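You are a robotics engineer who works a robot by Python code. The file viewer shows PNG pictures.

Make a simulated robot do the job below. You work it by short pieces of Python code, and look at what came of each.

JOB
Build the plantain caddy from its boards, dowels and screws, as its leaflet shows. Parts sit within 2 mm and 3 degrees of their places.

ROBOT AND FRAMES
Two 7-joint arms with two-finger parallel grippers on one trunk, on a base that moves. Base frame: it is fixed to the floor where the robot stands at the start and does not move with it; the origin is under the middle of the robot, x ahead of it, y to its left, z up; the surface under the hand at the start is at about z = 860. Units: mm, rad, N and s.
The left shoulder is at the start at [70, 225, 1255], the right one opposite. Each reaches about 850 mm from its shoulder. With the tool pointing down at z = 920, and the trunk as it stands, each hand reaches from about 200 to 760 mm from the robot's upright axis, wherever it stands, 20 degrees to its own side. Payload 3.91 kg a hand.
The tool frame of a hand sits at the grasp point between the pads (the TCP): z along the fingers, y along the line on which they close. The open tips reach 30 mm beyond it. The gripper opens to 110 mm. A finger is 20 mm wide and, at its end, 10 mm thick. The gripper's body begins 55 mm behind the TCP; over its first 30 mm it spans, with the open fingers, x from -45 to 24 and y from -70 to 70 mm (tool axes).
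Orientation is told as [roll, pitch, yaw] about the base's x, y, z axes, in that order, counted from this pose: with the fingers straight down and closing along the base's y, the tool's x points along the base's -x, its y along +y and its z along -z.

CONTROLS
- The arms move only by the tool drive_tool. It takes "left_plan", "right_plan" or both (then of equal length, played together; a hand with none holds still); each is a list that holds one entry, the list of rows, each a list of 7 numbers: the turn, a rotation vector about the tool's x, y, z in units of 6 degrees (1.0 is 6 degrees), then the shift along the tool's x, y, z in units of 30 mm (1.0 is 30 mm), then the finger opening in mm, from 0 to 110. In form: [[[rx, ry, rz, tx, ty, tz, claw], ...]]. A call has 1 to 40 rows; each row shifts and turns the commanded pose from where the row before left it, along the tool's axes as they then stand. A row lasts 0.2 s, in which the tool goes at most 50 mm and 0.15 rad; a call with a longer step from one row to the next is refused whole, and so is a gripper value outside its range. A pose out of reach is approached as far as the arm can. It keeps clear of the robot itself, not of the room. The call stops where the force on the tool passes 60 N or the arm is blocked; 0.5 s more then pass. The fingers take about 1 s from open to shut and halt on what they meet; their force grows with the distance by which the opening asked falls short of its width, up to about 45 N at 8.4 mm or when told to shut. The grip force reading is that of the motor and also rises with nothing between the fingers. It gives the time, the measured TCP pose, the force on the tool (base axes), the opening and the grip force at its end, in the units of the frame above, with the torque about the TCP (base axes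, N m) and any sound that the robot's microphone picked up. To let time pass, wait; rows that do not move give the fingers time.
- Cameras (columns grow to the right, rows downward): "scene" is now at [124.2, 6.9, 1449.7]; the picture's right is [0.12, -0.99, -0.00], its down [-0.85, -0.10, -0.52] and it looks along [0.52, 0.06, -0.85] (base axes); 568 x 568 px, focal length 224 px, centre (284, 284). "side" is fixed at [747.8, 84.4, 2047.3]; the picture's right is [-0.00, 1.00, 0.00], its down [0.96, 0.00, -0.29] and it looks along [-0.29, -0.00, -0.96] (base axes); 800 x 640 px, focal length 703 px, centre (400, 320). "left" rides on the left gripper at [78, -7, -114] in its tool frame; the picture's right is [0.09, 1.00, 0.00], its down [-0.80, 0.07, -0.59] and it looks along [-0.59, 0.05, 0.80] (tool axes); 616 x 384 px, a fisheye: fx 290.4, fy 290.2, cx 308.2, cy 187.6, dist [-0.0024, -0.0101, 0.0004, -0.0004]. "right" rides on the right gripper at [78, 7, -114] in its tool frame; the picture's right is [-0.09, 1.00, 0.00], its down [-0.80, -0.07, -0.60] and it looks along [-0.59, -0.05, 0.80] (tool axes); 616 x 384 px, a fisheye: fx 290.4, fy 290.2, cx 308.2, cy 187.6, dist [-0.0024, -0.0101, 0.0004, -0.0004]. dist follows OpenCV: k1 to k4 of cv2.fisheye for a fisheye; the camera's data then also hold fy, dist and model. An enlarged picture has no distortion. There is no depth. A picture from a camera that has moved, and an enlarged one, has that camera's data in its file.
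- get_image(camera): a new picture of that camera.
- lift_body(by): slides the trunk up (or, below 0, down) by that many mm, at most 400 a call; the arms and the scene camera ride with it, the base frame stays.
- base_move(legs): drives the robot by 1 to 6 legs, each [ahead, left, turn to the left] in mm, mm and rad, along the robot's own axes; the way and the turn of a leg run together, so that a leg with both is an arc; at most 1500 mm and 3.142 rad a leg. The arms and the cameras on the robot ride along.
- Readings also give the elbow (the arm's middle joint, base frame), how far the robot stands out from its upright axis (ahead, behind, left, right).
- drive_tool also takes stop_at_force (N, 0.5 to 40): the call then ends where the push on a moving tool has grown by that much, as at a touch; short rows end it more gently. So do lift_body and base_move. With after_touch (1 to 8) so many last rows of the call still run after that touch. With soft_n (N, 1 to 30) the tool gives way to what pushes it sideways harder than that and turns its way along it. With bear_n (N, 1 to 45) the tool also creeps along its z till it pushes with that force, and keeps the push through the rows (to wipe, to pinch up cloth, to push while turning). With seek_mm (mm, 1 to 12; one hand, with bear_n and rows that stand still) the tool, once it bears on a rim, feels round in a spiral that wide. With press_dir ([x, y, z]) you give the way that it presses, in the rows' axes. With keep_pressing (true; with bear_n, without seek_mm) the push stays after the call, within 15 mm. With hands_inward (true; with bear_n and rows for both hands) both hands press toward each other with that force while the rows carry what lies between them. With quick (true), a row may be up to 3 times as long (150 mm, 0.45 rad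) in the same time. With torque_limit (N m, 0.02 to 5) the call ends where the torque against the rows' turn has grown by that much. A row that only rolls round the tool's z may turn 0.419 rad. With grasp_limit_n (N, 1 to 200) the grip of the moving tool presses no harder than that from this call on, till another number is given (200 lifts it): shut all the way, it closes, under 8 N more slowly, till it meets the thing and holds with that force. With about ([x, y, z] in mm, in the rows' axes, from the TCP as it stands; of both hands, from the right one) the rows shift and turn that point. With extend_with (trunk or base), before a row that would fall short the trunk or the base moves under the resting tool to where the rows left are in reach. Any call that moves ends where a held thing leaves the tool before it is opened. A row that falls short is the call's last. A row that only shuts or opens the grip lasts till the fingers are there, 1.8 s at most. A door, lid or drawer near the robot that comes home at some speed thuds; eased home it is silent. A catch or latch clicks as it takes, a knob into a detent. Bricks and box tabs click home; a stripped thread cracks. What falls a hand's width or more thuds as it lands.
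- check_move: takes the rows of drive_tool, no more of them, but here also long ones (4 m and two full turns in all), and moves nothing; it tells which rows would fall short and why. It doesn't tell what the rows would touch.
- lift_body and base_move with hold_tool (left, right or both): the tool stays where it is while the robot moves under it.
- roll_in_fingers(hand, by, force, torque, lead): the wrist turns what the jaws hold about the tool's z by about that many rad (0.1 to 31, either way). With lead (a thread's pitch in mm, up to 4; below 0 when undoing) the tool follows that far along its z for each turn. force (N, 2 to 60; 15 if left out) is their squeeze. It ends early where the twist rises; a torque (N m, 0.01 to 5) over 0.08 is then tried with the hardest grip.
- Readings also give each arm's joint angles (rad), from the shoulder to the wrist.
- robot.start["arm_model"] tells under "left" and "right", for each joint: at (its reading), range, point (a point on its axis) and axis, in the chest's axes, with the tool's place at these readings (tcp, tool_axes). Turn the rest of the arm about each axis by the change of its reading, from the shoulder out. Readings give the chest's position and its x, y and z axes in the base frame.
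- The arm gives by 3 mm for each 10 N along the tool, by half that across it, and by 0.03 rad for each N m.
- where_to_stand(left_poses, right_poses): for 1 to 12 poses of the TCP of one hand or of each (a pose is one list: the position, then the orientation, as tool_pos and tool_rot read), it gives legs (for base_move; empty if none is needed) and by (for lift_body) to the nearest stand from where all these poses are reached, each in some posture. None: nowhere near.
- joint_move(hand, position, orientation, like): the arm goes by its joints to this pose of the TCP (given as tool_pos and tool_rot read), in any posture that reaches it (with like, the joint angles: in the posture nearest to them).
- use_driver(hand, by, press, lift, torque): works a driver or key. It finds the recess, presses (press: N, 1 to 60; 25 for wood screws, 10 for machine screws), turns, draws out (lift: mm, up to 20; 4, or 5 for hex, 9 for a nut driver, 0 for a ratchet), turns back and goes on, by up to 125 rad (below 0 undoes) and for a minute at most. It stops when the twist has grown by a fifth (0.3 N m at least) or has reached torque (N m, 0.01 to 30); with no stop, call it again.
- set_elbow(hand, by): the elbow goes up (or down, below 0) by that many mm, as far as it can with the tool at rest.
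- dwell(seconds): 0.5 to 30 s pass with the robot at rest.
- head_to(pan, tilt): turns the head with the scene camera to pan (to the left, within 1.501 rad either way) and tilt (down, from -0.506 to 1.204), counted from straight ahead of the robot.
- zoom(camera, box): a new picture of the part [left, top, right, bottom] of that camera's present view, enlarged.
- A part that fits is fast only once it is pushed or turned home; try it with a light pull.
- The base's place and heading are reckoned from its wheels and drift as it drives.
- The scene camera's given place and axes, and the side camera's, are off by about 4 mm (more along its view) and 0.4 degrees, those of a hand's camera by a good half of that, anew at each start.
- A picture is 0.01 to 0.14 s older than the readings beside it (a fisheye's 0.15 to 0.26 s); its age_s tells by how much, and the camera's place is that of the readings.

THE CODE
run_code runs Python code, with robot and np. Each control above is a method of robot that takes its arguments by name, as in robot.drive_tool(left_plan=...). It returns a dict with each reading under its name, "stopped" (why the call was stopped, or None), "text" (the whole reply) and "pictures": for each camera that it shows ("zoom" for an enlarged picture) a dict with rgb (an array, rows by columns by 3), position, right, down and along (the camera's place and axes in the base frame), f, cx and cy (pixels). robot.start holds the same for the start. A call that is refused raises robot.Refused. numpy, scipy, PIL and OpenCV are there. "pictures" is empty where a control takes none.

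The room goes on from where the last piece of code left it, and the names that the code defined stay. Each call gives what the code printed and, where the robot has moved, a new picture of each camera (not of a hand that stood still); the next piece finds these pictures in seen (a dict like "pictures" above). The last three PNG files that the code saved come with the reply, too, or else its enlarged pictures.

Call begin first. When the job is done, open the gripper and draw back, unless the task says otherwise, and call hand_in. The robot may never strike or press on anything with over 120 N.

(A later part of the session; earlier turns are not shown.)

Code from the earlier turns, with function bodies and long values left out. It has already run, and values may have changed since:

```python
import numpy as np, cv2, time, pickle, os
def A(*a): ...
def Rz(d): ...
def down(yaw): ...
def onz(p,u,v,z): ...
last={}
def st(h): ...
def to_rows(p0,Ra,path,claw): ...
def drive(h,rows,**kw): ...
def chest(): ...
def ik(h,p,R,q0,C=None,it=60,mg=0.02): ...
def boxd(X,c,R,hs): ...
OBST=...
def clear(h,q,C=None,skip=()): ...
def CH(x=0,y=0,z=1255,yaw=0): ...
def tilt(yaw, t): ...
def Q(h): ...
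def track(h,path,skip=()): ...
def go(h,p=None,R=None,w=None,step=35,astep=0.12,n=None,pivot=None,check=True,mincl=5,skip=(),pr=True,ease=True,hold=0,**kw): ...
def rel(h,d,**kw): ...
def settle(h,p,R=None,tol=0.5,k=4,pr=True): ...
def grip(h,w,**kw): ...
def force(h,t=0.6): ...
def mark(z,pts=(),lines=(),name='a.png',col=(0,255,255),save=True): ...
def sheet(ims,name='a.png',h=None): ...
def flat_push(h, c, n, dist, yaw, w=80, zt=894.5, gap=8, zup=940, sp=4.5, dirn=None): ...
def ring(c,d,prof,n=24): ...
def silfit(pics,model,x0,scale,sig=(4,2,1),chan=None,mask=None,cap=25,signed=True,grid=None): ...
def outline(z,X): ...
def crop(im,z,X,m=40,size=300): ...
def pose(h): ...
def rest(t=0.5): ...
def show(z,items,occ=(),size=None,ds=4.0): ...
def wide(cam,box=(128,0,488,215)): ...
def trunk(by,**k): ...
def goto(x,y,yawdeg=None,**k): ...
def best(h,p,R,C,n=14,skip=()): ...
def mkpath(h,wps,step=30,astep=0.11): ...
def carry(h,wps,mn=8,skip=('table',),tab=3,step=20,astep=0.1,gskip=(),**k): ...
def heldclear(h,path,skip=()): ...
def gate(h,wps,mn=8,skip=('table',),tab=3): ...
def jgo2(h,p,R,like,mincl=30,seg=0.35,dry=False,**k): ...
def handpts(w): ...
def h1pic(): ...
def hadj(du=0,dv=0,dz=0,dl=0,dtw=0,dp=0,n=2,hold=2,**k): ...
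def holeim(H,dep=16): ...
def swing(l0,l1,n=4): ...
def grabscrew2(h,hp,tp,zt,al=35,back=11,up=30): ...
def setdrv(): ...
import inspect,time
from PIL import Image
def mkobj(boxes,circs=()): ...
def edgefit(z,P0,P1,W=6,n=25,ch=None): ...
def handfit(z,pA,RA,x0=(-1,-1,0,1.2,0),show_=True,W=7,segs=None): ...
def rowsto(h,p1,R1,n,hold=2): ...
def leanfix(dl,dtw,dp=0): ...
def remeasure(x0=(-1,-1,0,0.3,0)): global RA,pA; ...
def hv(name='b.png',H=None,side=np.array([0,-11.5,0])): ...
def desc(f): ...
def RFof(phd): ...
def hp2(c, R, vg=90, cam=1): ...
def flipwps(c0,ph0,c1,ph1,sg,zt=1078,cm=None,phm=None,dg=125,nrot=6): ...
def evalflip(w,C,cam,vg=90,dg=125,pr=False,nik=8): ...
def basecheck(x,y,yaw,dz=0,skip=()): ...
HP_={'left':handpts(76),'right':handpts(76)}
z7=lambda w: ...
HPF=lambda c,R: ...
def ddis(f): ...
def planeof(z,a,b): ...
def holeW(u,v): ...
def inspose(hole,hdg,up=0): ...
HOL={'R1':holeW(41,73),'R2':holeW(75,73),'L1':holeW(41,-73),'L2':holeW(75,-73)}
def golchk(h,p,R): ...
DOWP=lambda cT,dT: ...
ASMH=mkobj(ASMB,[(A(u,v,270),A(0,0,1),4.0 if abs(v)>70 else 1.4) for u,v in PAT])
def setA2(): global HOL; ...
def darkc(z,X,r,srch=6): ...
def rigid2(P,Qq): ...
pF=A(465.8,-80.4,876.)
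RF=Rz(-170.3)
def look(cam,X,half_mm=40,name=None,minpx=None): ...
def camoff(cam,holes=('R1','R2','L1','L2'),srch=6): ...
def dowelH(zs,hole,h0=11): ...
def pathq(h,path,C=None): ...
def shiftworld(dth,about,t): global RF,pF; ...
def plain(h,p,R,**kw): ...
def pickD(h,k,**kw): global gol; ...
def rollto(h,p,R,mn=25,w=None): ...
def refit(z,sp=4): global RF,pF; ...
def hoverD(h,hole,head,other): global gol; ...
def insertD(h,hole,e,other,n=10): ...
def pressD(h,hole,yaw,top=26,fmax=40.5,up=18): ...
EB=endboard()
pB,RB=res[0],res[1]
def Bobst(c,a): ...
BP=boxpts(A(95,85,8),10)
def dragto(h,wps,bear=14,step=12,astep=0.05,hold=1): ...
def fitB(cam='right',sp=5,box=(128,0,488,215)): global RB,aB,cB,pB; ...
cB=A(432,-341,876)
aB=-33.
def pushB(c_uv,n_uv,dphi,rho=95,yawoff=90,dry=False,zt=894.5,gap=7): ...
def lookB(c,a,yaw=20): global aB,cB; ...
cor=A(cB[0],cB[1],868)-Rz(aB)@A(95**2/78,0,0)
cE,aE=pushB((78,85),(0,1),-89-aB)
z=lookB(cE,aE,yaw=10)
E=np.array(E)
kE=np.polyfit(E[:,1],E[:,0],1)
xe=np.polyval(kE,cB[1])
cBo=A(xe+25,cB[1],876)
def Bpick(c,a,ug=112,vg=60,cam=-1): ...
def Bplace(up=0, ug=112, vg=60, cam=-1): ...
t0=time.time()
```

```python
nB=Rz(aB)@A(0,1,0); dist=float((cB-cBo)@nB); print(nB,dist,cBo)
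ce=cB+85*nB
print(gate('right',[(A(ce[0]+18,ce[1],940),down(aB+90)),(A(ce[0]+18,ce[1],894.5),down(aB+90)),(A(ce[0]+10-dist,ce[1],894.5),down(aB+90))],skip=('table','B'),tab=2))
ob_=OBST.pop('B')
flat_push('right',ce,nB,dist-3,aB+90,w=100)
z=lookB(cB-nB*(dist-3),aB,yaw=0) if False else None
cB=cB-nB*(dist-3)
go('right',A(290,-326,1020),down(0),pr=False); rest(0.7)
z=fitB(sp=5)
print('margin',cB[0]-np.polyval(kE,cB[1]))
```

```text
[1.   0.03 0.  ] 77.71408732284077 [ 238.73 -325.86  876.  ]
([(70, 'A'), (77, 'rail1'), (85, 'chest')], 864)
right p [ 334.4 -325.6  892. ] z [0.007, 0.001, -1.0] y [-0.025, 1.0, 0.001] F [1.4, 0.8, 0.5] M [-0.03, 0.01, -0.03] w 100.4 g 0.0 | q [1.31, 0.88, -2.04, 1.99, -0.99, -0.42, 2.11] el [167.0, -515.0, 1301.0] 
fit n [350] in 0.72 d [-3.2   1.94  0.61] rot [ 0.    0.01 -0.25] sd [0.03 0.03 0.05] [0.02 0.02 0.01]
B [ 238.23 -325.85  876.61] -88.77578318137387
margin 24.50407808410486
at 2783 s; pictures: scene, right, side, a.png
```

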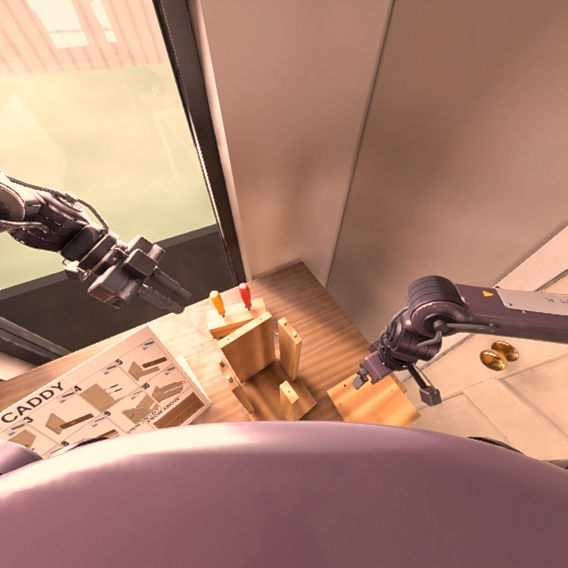

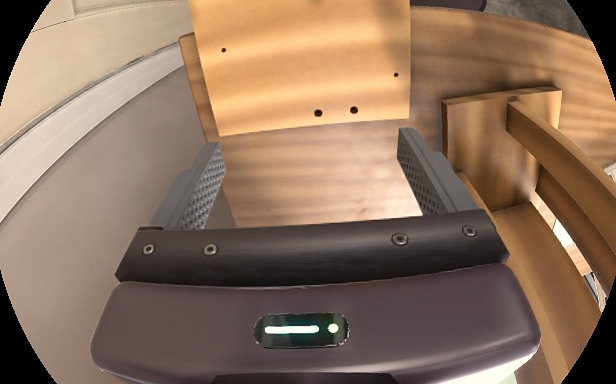

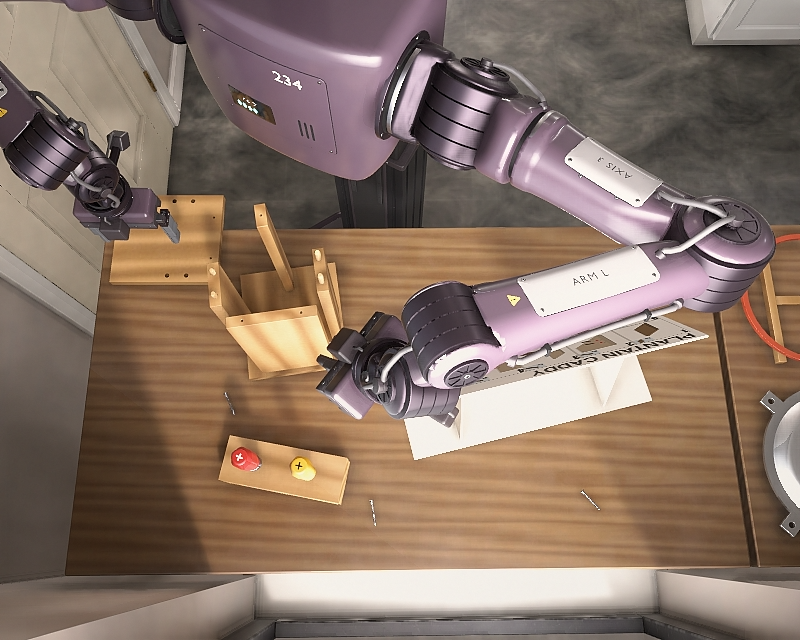

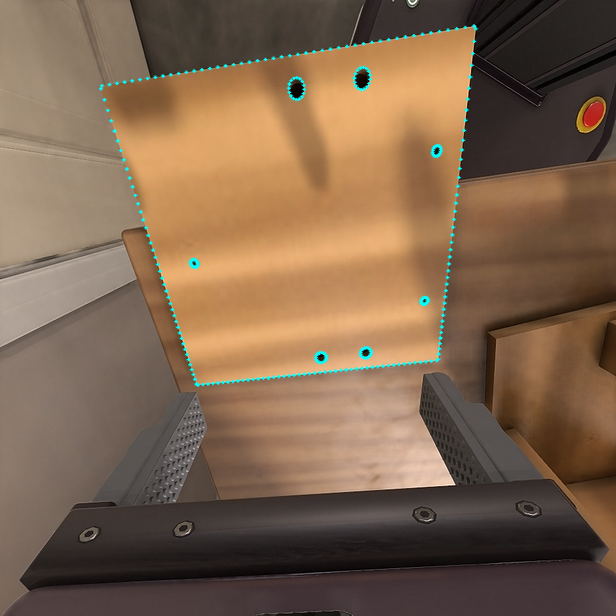

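```python
Bobst(cB,aB)
p,R=pose('left'); carry('left',[(p+A(0,0,75),R)])
go('right',A(330,-310,1080),down(0))
P=(-230,15,-30)
C=CH(P[0],P[1],1365,P[2])
p,R=Bpick(cB,aB); print(best('right',p,R,C,n=10,skip=('B',)))
for hk in ('L1','L2'): print(hk,[best('left',HOL[hk]+A(0,0,42),down(y),C,n=8,skip=('dowels',)) for y in (-80,-120)])
bc=basecheck(*P); print(bc)
assert min(bc[h][k][0] for h in bc for k in (0,1))>50
goto(*P); st('left'); st('right')
```

```text
gate ([(95, 'botb'), (108, 'dowels'), (115, 'rail-1')], 1210)
left p [ 540.8   29.6 1310. ] z [-0.334, -0.47, -0.817] y [0.818, -0.576, -0.003] F [0.1, 0.0, 0.2] M [-0.01, 0.0, -0.02] w 19.9 g 0.0 | q [2.43, 1.32, -1.9, 2.13, -1.41, 0.91, 0.88] el [474.0, 398.0, 1430.0] 
right p [ 328.7 -309.3 1080.7] z [0.005, 0.0, -1.0] y [-0.002, 1.0, 0.0] F [0.5, 0.3, 0.1] M [-0.01, 0.02, -0.01] w 100.4 g 0.0 | q [1.82, 0.95, -2.0, 2.38, -1.31, -0.07, 2.51] el [155.0, -524.0, 1422.0] 
(0.77, [0.07, 0.36, -0.64, 1.09, 0.13, 0.6, 1.98], (87, 'table16'), 135)
L1 [(0.07, [2.24, 0.53, -2.5, 1.37, -1.15, 0.66, 1.42], (95, 'rail-116'), 180), (0.02, [2.26, 0.51, -2.55, 1.39, -1.1, 0.69, 0.75], (95, 'botb15'), 177)]
L2 [(0.11, [2.28, 0.57, -2.46, 1.52, -1.15, 0.61, 1.51], (95, 'rail-115'), 183), (0.05, [2.31, 0.54, -2.52, 1.54, -1.09, 0.64, 0.84], (97, 'rail-115'), 180)]
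{'left': ((183, 'dowels15'), (217, 'dowels15')), 'right': ((68, 'wallR5'), (87, 'wallR5'))}
base [-230.0, 10.8, -0.528] chest [-226.1, 9.9, 1382.3] None
left p [ 185.8   13.1 1310.8] z [-0.363, -0.445, -0.819] y [0.776, -0.631, -0.001] F [0.5, -0.1, 0.0] M [-0.01, 0.02, 0.02] w 19.9 g 0.1 | q [2.37, 1.34, -1.89, 2.15, -1.38, 0.86, 0.87] el [144.0, 388.0, 1440.0] 
right p [ -48.3 -311.7 1082.5] z [0.006, -0.004, -1.0] y [0.067, 0.998, -0.004] F [0.2, 0.2, -0.3] M [-0.01, 0.0, -0.03] w 100.4 g 0.0 | q [1.82, 0.94, -2.0, 2.38, -1.31, -0.07, 2.51] el [-238.0, -510.0, 1422.0]
at 2789 s; pictures: scene, right, left, side
```

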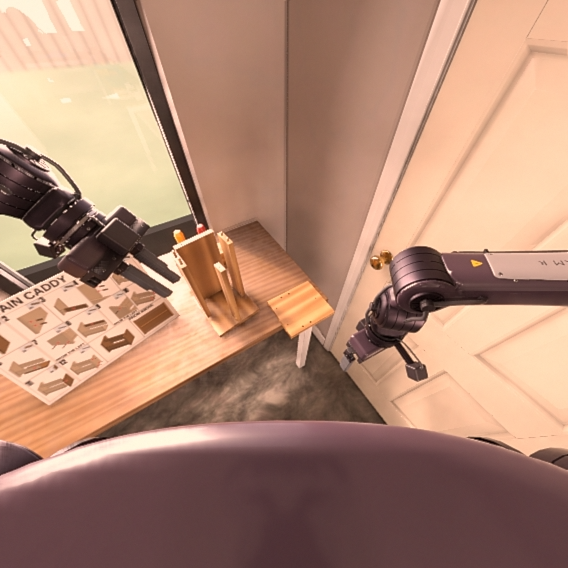

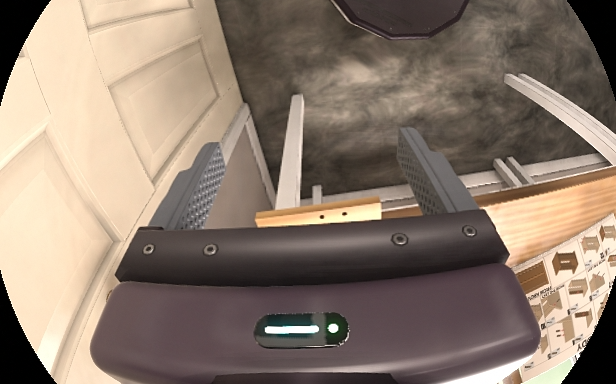

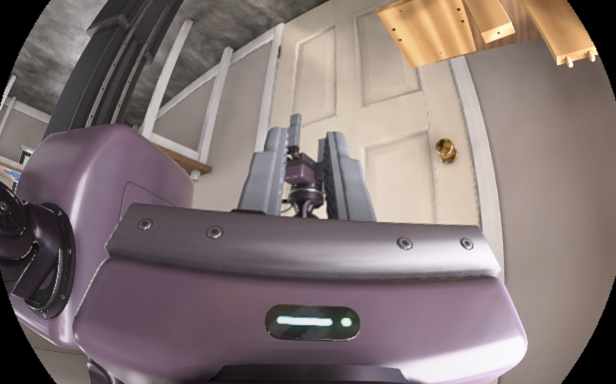

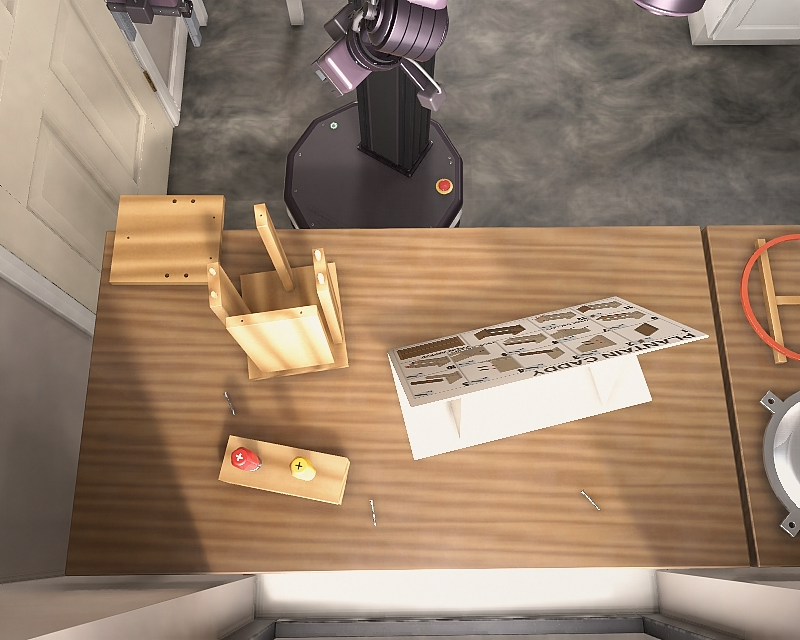

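```python
trunk(1438-chest()[0][2])
for hk in ('L1','L2'): print(hk,[best('left',HOL[hk]+A(0,0,42),down(y),chest(),n=8,skip=('dowels',))[:2] for y in (-40,-80)])
carry('left',[(A(370,60,1280),tilt(-80,30))],w=70); HP_['left']=handpts(70)
rest(0.7)
zl=wide('left',(128,0,488,215))
Image.fromarray(show(zl,[(ASMH,pF,RF)])).save('a.png')
```

```text
chest [-226.3, 9.9, 1438.2] None
L1 [(0.19, [2.04, 0.61, -2.37, 1.36, -1.14, 0.48, 2.1]), (0.09, [2.1, 0.58, -2.48, 1.39, -1.05, 0.53, 1.45])]
L2 [(0.22, [2.08, 0.65, -2.35, 1.51, -1.14, 0.42, 2.19]), (0.12, [2.13, 0.61, -2.45, 1.53, -1.06, 0.47, 1.54])]
gate ([(100, 'dowels'), (121, 'rail-1'), (129, 'chest')], 1249)
left p [ 371.2   58.4 1280.1] z [0.088, -0.489, -0.868] y [0.984, 0.176, 0.001] F [0.0, -0.6, 0.2] M [0.0, 0.01, 0.04] w 70.1 g 0.1 | q [2.22, 1.4, -2.04, 1.85, -1.21, 0.35, 1.23] el [142.0, 396.0, 1473.0]
at 2794 s; pictures: scene, right, left, side, a.png
```

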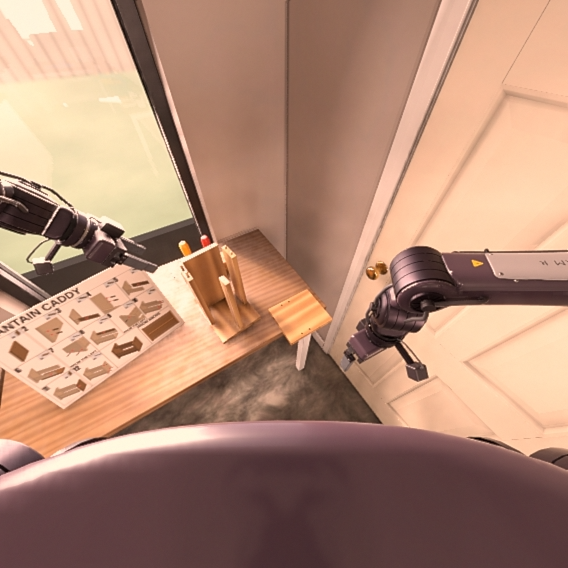

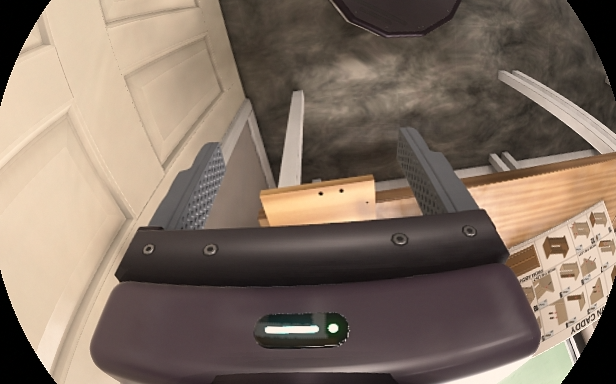

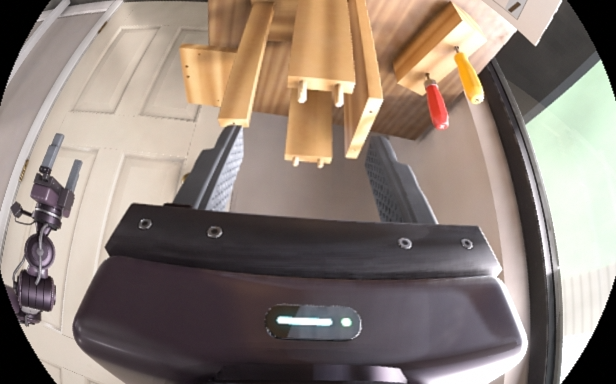

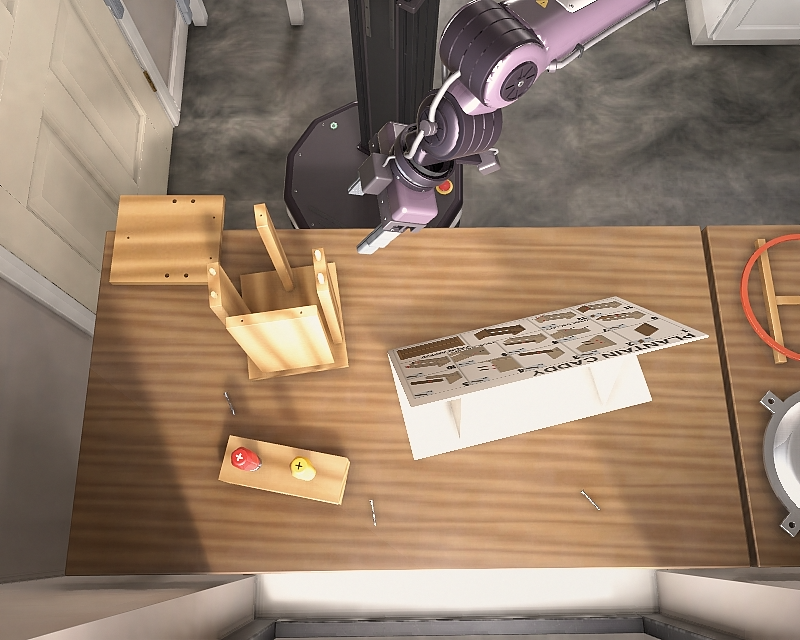

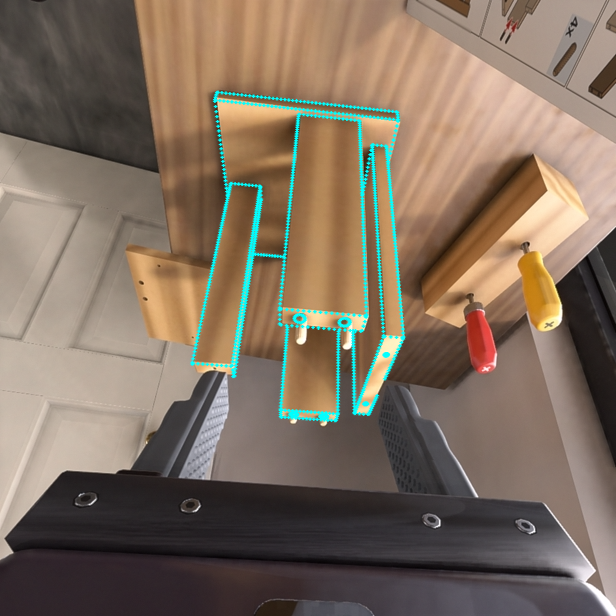

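```python
refit(zl)
OBST['dowels']=(pF+RF@A(58,0,283),RF.copy(),A(22,78,13))
HP_['left']=handpts(0)
pressD('left',HOL['L2'],-50,up=0)
rest(0.5); z1=look('left',HOL['L2']+[0,0,5],40)
pressD('left',HOL['L1'],-50,up=15)
OBST['dowels']=(pF+RF@A(58,0,276),RF.copy(),A(22,78,6))
go('left',A(375,75,1240),tilt(-80,55),w=90); HP_['left']=handpts(90)
rest(0.7)
zl=look('left',holeW(58,-73),45); z2=look('left',holeW(58,73),45)
sheet([zl['rgb'],z2['rgb']],'a.png')
```

```text
fit n [1309] in 0.40 d [ 0.91 -0.49 -0.01] rot [-0.   -0.   -0.98] sd [0.02 0.02 0.01] [0.   0.   0.01]
[468.28 -76.38 876.  ] -170.3520659259768
press [(29.1, 0.7, 0.4), (25.8, -0.3, 0.3), (23.0, -1.2, 0.8), (22.5, 1.0, 0.7), (22.0, 4.2, 1.6), (21.6, 8.4, 0.8), (22.4, 10.6, 1.8), (22.1, 13.7, 1.3), (21.2, 16.4, 1.1), (18.8, 17.5, 0.9), (18.3, 21.0, 1.1), (17.2, 22.4, 2.0), (16.9, 23.5, 1.5), (16.8, 23.8, 2.6), (15.9, 25.6, 4.0), (13.7, 25.1, 2.5), (12.2, 27.8, 1.0), (12.1, 32.0, 3.2), (11.5, 35.4, 3.3), (11.2, 37.4, 2.2), (11.1, 39.1, 3.8), (10.4, 39.7, 3.2), (9.3, 41.5, 4.4)]
press [(24.8, 0.2, 0.3), (24.2, 0.3, 0.7), (23.2, 1.4, 0.6), (23.1, 3.7, 0.4), (22.1, 6.4, 0.6), (22.2, 10.4, 0.5), (21.8, 12.0, 1.9), (20.5, 13.9, 1.5), (19.7, 17.5, 1.4), (19.6, 17.4, 3.7), (17.9, 19.2, 2.4), (17.6, 22.9, 1.6), (17.2, 24.8, 2.8), (17.3, 25.2, 2.2), (14.3, 26.6, 2.2), (15.2, 29.7, 1.0), (13.4, 29.9, 2.5), (12.4, 34.3, 1.3), (11.4, 35.8, 1.9), (11.7, 38.5, 1.7), (10.5, 38.2, 3.3), (10.1, 42.8, 3.3)]
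left p [ 374.6   77.6 1238.7] z [0.149, -0.807, -0.572] y [0.983, 0.181, 0.001] F [0.1, 1.2, -0.3] M [0.02, -0.04, 0.02] w 89.6 g 0.0 | q [2.04, 1.72, -2.11, 1.89, -0.72, 0.48, 1.06] el [78.0, 441.0, 1414.0]
at 2846 s; pictures: scene, left, side, a.png
```

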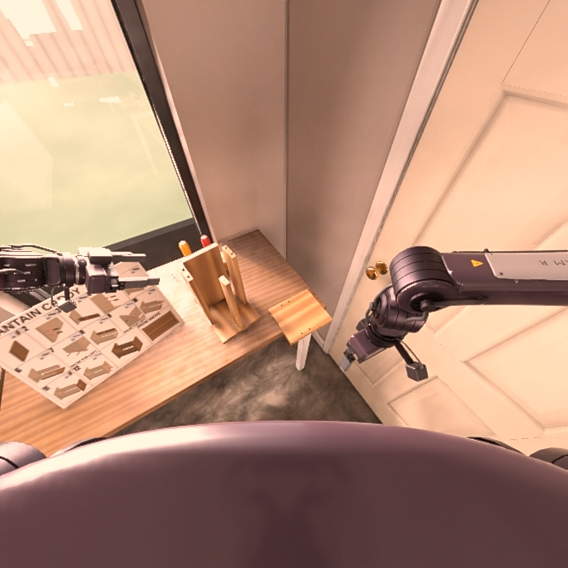

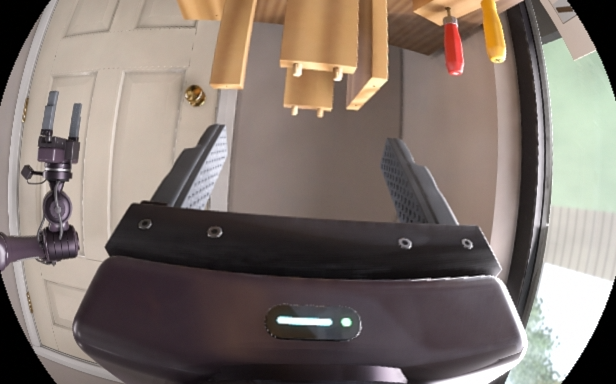

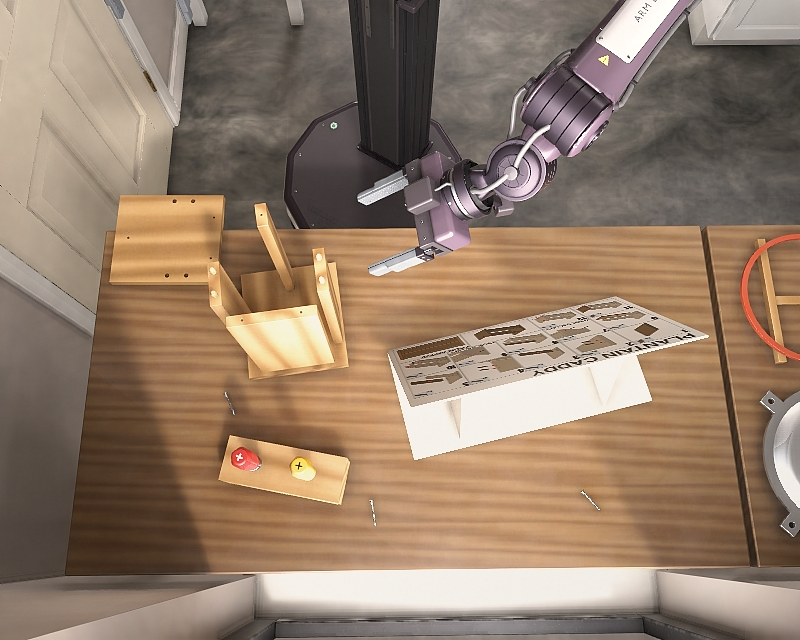

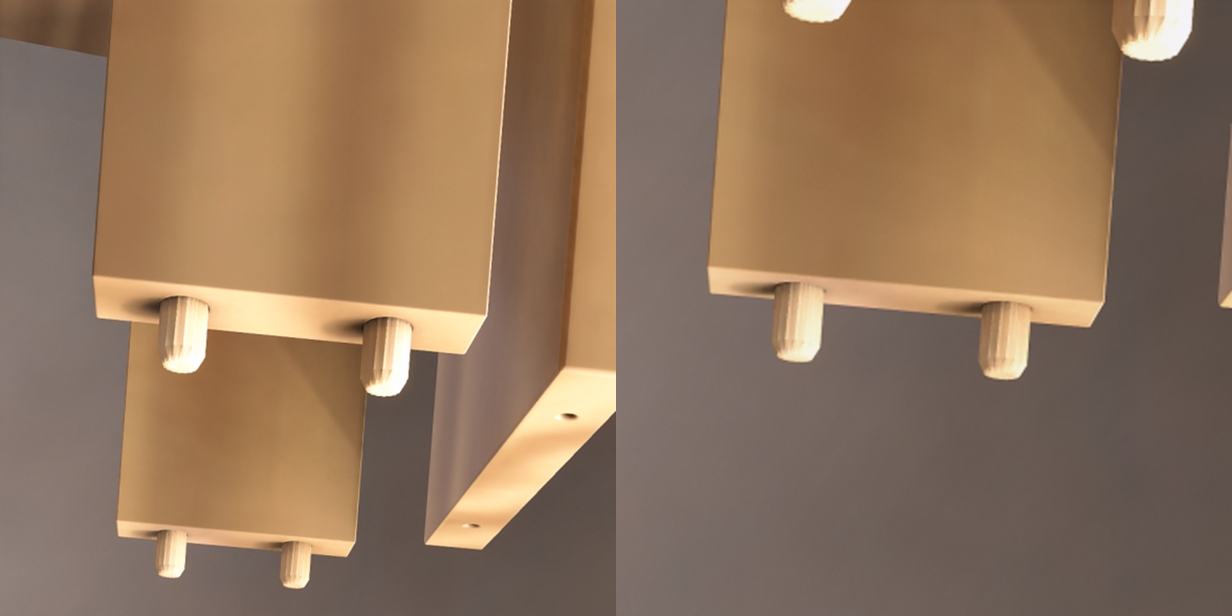

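```python
def proud(z,k,srch=3):
    H=HOL[k]
    def mod(x): 
        d=np.array([0,0,1.]); c=H+A(x[0],x[1],0)
        return ring(c,d,[(0,4),(x[2]-2,4),(x[2],2.8)])
    # base of the dowel and its top are fitted together, so camera errors cancel
    g=[A(i,j,h) for i in np.arange(-srch,srch+.1,0.75) for j in np.arange(-srch,srch+.1,1.0) for h in (10.5,11.5)]
    x,s=silfit([z],mod,[0,0,11],[1,1,1],grid=g)
    return x,s,crop(mark(z,lines=outline(z,mod(x)),save=False),z,mod(x))
ims=[]
for k in ('L2','L1','R2','R1'):
    z=look('left',HOL[k]+[0,0,5],22); x,s,im=proud(z,k); print(k,np.round(x,2),round(s,2)); ims.append(im)
sheet(ims,'a.png')
print([best('left',HOL[k]+A(0,0,42),down(-50),chest(),n=8,skip=('dowels',)) for k in ('R1','R2')])
```

```text
L2 [-0.64  2.32  9.55] 0.55
L1 [-0.69  1.93 10.19] 0.74
R2 [-0.72 -2.46  9.85] 0.73
R1 [-0.12 -3.83  9.53] 0.79
[(0.11, [1.82, 0.07, -2.46, 0.69, -1.15, 0.81, 1.91], (95, 'botb15'), 125), (0.22, [1.88, 0.16, -2.34, 0.93, -1.15, 0.67, 2.02], (96, 'rail115'), 132)]
at 2846 s; pictures: a.png
```

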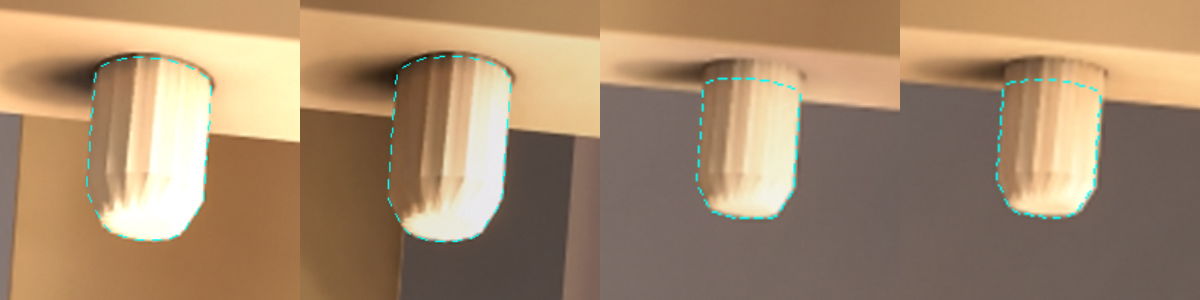

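```python
carry('left',[(A(200,120,1310),tilt(-70,55))])
print(basecheck(-230,10.8,np.degrees(-0.528),1350-chest()[0][2]))
trunk(1350-chest()[0][2])
go('right',A(195,-326,1020),down(0)); rest(0.7)
z=fitB(sp=6)
Et=np.array([A(np.polyval(kE,y),y,860) for y in (-440,-400,-230,-150)])
Image.fromarray(mark(z,pts=Et,save=False)).save('b.png')
```

```text
gate ([(94, 'dowels'), (99, 'rail-1'), (114, 'botb')], 1215)
Traceback (most recent call last):
  File "code416", line 1, in <module>
    carry('left',[(A(200,120,1310),tilt(-70,55))])
    ~~~~~^^^^^^^^^^^^^^^^^^^^^^^^^^^^^^^^^^^^^^^^^
  File "code138", line 18, in carry
    r=go(h,p,R,step=step,astep=astep,pr=False,skip=gskip,**k); assert not r['stopped'] and 'thud' not in r['text'],r['text']
RuntimeError: left hand would fall short: row 11, 12 (row 11: joint 4, 5 at its end (1 is at the shoulder); short by 8.0 mm and 0.017 rad; the last pose is in reach with the trunk moved by -100.0 mm; with extend_with the robot looks for a place from which the rows are in reach){'ok': False, 'cl': (178, 'dowels15'), 'sc': 151, 'mg': 0.02}
at 2846 s; pictures: scene, side
```

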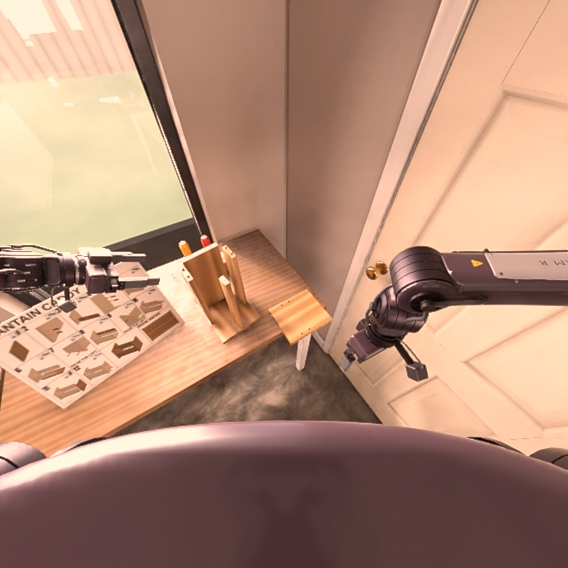

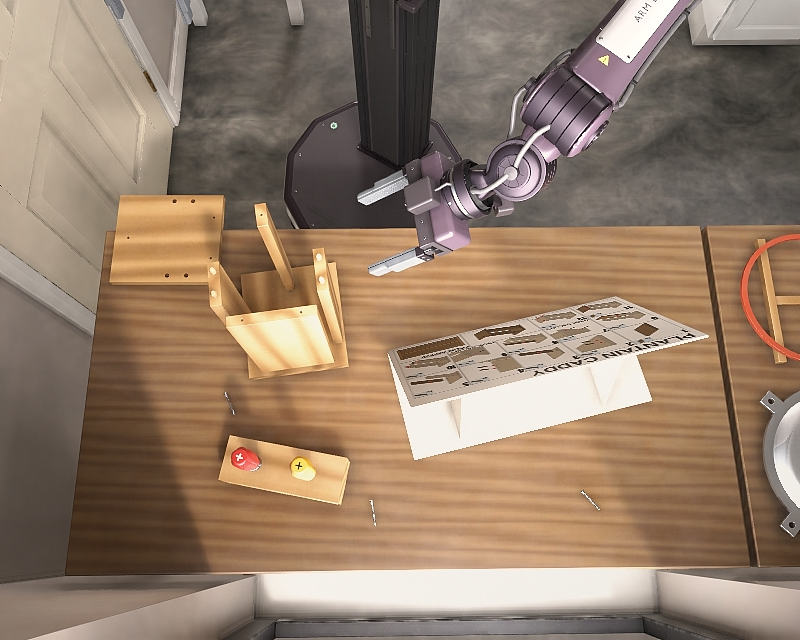

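```python
carry('left',[(A(270,60,1320),tilt(-90,55))])
print(basecheck(-230,10.8,np.degrees(-0.528),1350-chest()[0][2]))
trunk(1350-chest()[0][2])
go('right',A(195,-326,1020),down(0)); rest(0.7)
z=fitB(sp=6)
Et=np.array([A(np.polyval(kE,y),y,860) for y in (-440,-400,-230,-150)])
Image.fromarray(mark(z,pts=Et,save=False)).save('b.png')
```

```text
gate ([(92, 'dowels'), (98, 'rail-1'), (112, 'botb')], 1216)
left p [ 270.3   57.1 1320.3] z [0.004, -0.82, -0.572] y [1.0, 0.006, -0.002] F [-0.3, 0.3, 0.0] M [0.01, 0.01, 0.02] w 89.6 g 0.0 | q [2.17, 1.88, -1.87, 2.2, -1.05, 0.57, 1.14] el [41.0, 451.0, 1391.0] 
{'left': ((233, 'dowels15'), (172, 'dowels15')), 'right': ((87, 'wallR5'), (87, 'wallR5'))}
chest [-225.4, 11.5, 1349.1] None
right p [ 194.6 -327.3 1021.2] z [-0.002, -0.001, -1.0] y [-0.004, 1.0, -0.001] F [-0.3, -0.3, 0.0] M [0.01, -0.03, 0.0] w 100.4 g 0.0 | q [1.69, 0.3, -1.98, 1.37, -1.23, 0.18, 2.12] el [-65.0, -426.0, 1377.0] 
fit n [379] in 0.66 d [ 0.63 -1.21  0.75] rot [-0.    0.02  0.12] sd [0.04 0.03 0.06] [0.02 0.02 0.02]
B [ 239.03 -327.06  876.75] -88.657920521363
at 2854 s; pictures: scene, right, left, side, a.png, b.png
```

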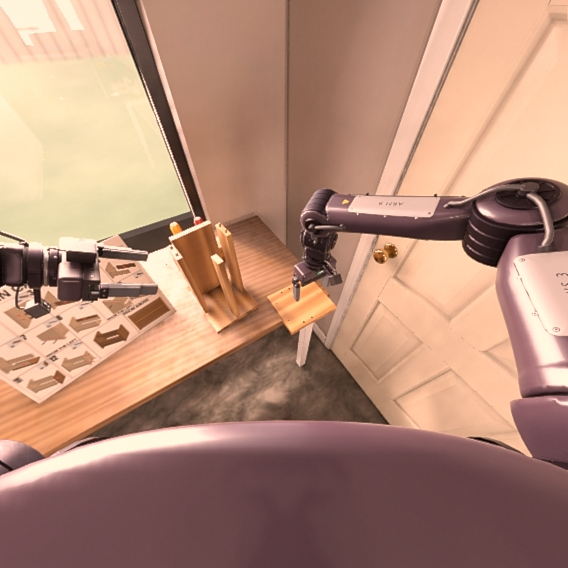

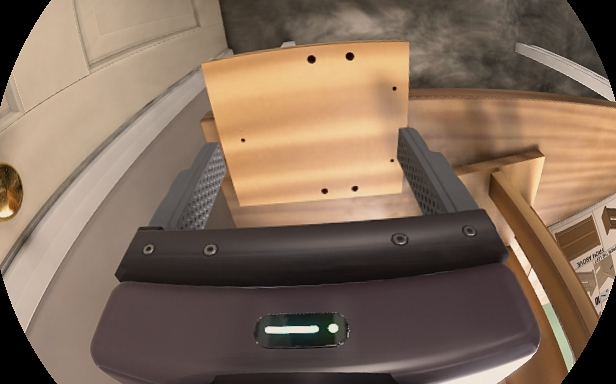

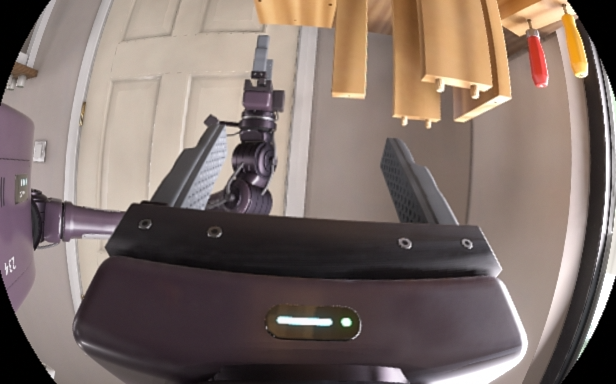

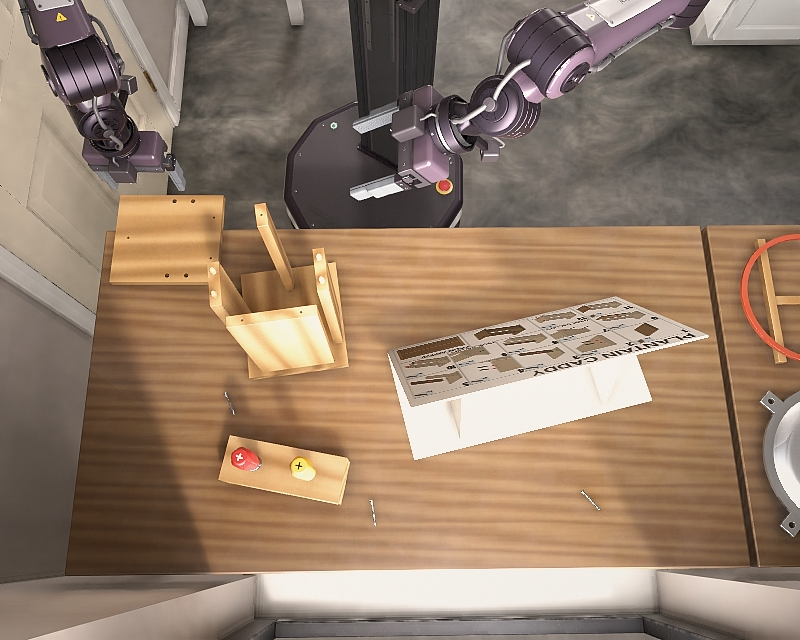

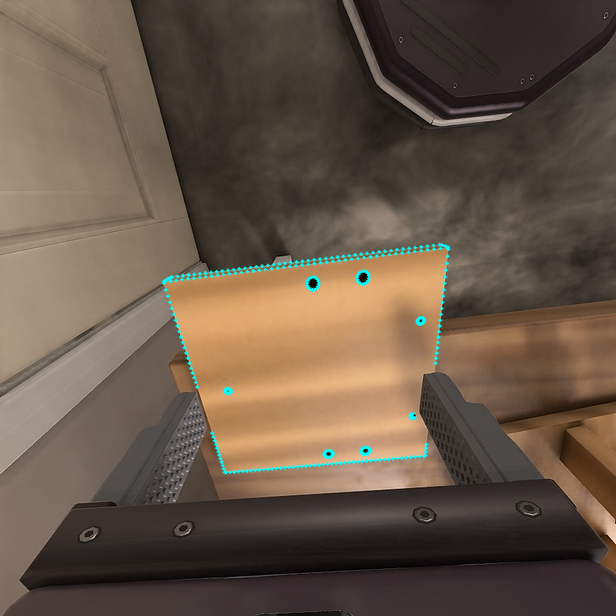

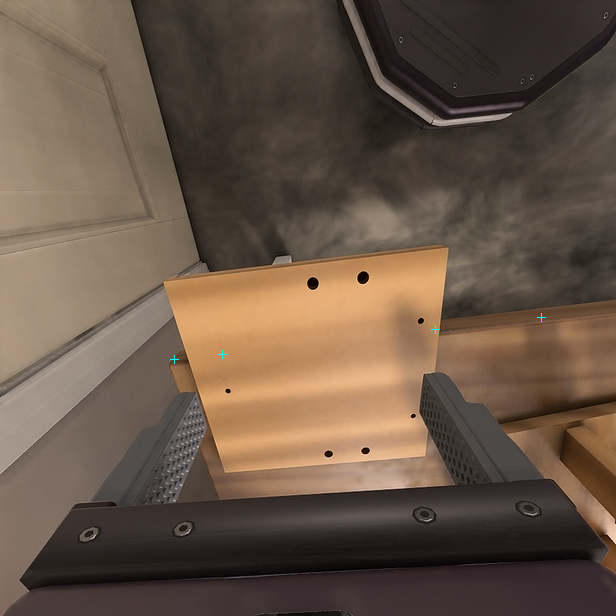

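```python
go('right',A(80,-330,1030),down(0),w=45); HP_['right']=handpts(45)
pg,Rg=Bpick(cB,aB,vg=62)
pa=pg-110*Rg[:,2]+A(0,0,80)
qa,ok=ik('right',pa,Rg,np.array([0.07,0.36,-0.64,1.2,0.13,0.5,1.98])); print(np.round(qa,2),ok)
jgo2('right',pa,Rg,qa,dry=True)
```

```text
right p [  77.6 -330.2 1029.5] z [0.0, 0.002, -1.0] y [0.001, 1.0, 0.002] F [0.5, 0.2, 0.4] M [-0.01, -0.03, -0.01] w 45.2 g 0.2 | q [1.74, 0.64, -1.98, 1.89, -1.24, 0.04, 2.28] el [-147.0, -485.0, 1386.0] 
[-0.35  0.72 -0.49  1.72  0.23  0.45  2.07] True
direct (52.55216454276115, 'B20')
   [76, -328, 1032] el [-147, -482, 1389] 113 wallR5
   [111, -153, 1008] el [-163, -478, 1267] 112 B20
   [157, -110, 1040] el [-228, -447, 1169] 117 hand23
   [169, -207, 1020] el [-325, -399, 1120] 82 B16
   [68, -362, 948] el [-431, -348, 1129] 65 B20
at 2855 s; pictures: scene, right, side
```

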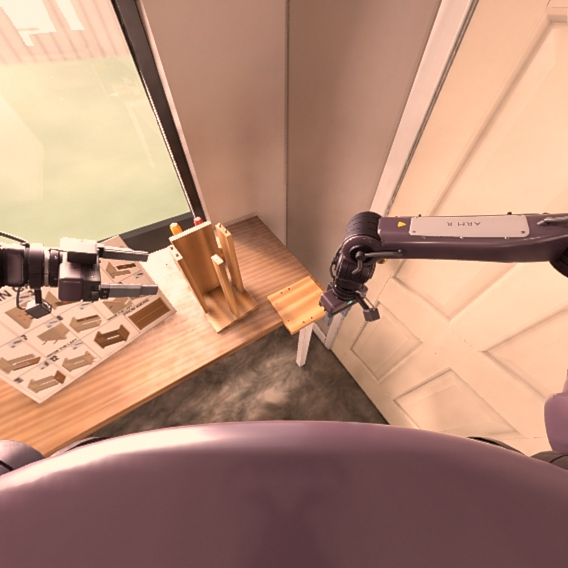

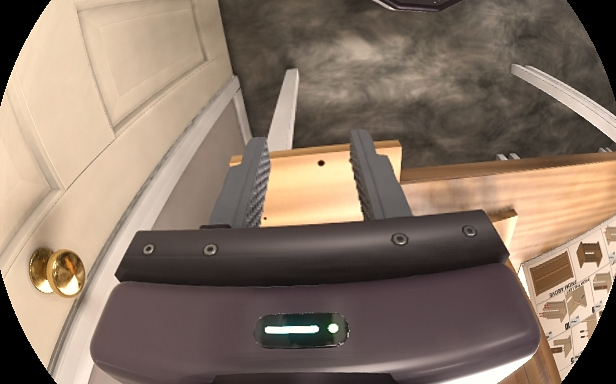

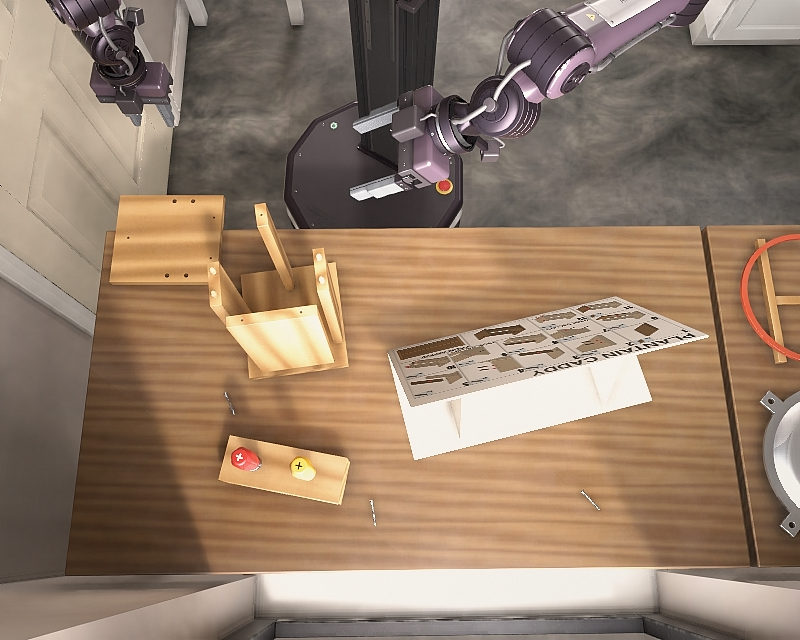

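```python
pa=pg-130*Rg[:,2]+A(0,0,110)
qa,ok=ik('right',pa,Rg,qa)
jgo2('right',pa,Rg,qa)
carry('right',[(pg-80*Rg[:,2],Rg)],tab=-200,skip=())
settle('right',pg-80*Rg[:,2],Rg)
rest(0.7)
zr=wide('right',(128,0,488,215))
Image.fromarray(show(zr,[(EB,pB,RB)])).save('a.png')
```

```text
direct (84.93522341879532, 'B20')
right p [  47.2 -362.5  979.2] z [1.0, 0.024, 0.001] y [-0.001, -0.004, 1.0] F [-0.6, 0.1, -0.6] M [0.0, -0.01, -0.01] w 45.2 g 0.0 | q [-0.48, 0.8, -0.42, 1.88, 0.26, 0.41, 2.1] el [-459.0, -358.0, 1152.0] 
gate ([(31, 'B'), (85, 'table'), (190, 'chest')], 796)
right p [  98.  -360.8  866.7] z [1.0, 0.024, -0.005] y [0.005, 0.004, 1.0] F [0.3, -0.6, 0.1] M [0.03, 0.0, -0.01] w 45.2 g 0.1 | q [-0.17, 0.52, -0.57, 1.36, 0.16, 0.6, 1.99] el [-376.0, -323.0, 1086.0] 
right p [  97.  -360.8  867.4] z [1.0, 0.024, -0.001] y [0.001, -0.002, 1.0] F [0.2, -0.2, 0.0] M [-0.03, -0.01, -0.04] w 45.2 g 0.1 | q [-0.17, 0.52, -0.56, 1.36, 0.16, 0.6, 2.0] el [-376.0, -325.0, 1088.0]
at 2870 s; pictures: scene, right, side, a.png
```

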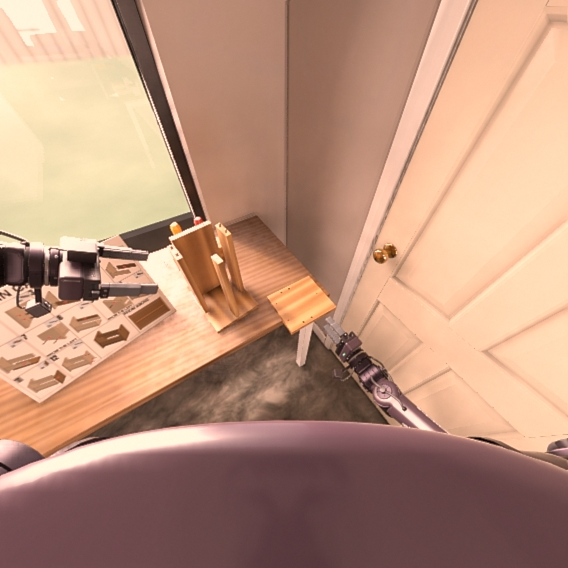

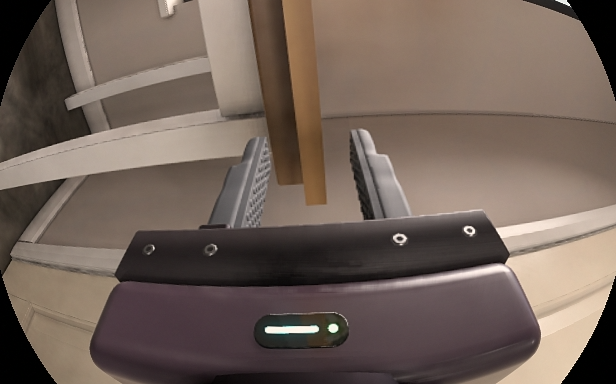

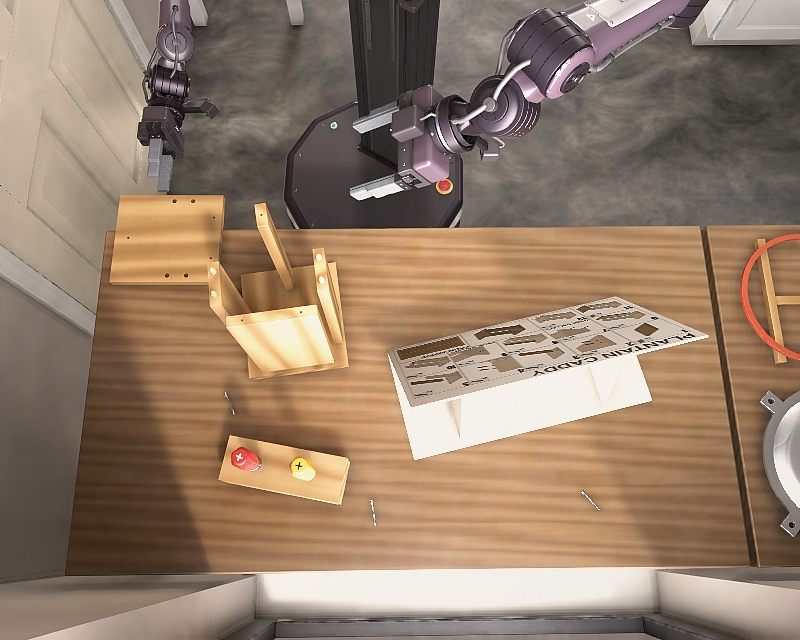

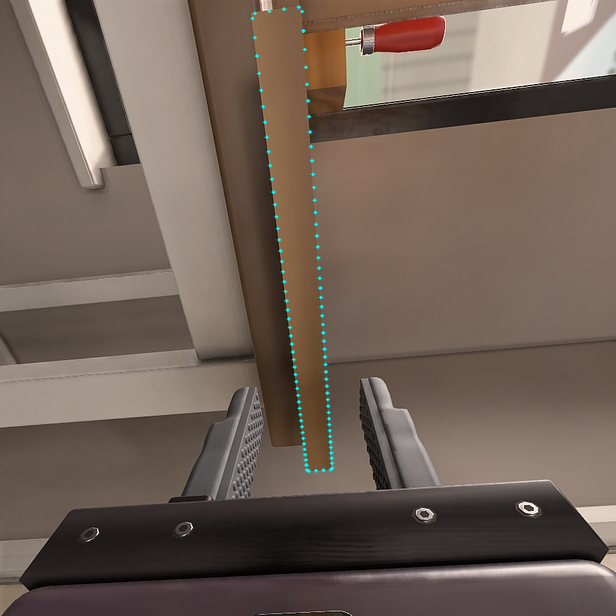

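```python
pg[2]=868.7
go('right',pg,Rg,step=8,stop_at_force=4,skip=('B','table')); assert not last['stopped']
settle('right',pg,Rg)
grip('right',24); grip('right',0); rest(0.6); st('right')
p1,R1_=pose('right')
# B's pose in the tool frame
BTR=R1_.T@Rz(aB); BTp=R1_.T@(A(pB[0],pB[1],p1[2]+8)-p1); print(BTp,BTR)
OBST.pop('B')
rel('right',[0,0,12],step=3,check=False); print(force('right'))
rel('right',[-15,0,40],step=8,check=False); print(force('right'))
```

```text
right p [ 175.7 -359.3  868.4] z [1.0, 0.019, 0.0] y [-0.0, 0.006, 1.0] F [-0.4, 0.5, 1.0] M [-0.02, -0.02, 0.03] w 45.2 g 0.0 | q [0.03, 0.39, -0.61, 1.2, 0.1, 0.55, 1.95] el [-313.0, -316.0, 1069.0] 
right p [ 178.9 -359.   869.3] z [1.0, 0.016, 0.001] y [-0.001, -0.005, 1.0] F [0.3, 0.7, 0.0] M [-0.01, -0.01, 0.0] w 45.2 g 0.1 | q [0.03, 0.38, -0.6, 1.19, 0.1, 0.55, 1.96] el [-310.0, -316.0, 1068.0] 
right p [ 177.5 -357.8  869. ] z [1.0, 0.017, -0.005] y [0.005, 0.0, 1.0] F [-0.8, -0.3, -0.2] M [-0.11, 0.15, -0.03] w 15.9 g 45.2 | q [0.03, 0.38, -0.6, 1.2, 0.1, 0.54, 1.95] el [-311.0, -319.0, 1070.0] 
[110.7    8.29  61.46] [[-1.    0.01  0.  ]
 [ 0.    0.    1.  ]
 [ 0.01  1.   -0.  ]]
right p [ 177.9 -359.9  881.4] z [1.0, 0.019, -0.007] y [0.007, -0.002, 1.0] F [-0.2, -0.5, -3.7] M [-0.13, 0.22, 0.0] w 15.9 g 45.0 | q [0.02, 0.42, -0.63, 1.26, 0.13, 0.5, 1.99] el [-321.0, -326.0, 1068.0] 
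(array([-0.7, -0.3, -2.9]), array([-0.15,  0.21,  0.01]))
right p [ 162.4 -360.8  919.5] z [1.0, 0.018, 0.0] y [-0.0, -0.006, 1.0] F [-0.4, 0.1, -3.4] M [-0.12, 0.22, 0.0] w 15.9 g 45.4 | q [-0.07, 0.51, -0.58, 1.47, 0.13, 0.41, 2.01] el [-353.0, -332.0, 1084.0] 
(array([ 0.7,  0.3, -4. ]), array([-0.12,  0.22,  0.01]))
at 2883 s; pictures: scene, right, side
```

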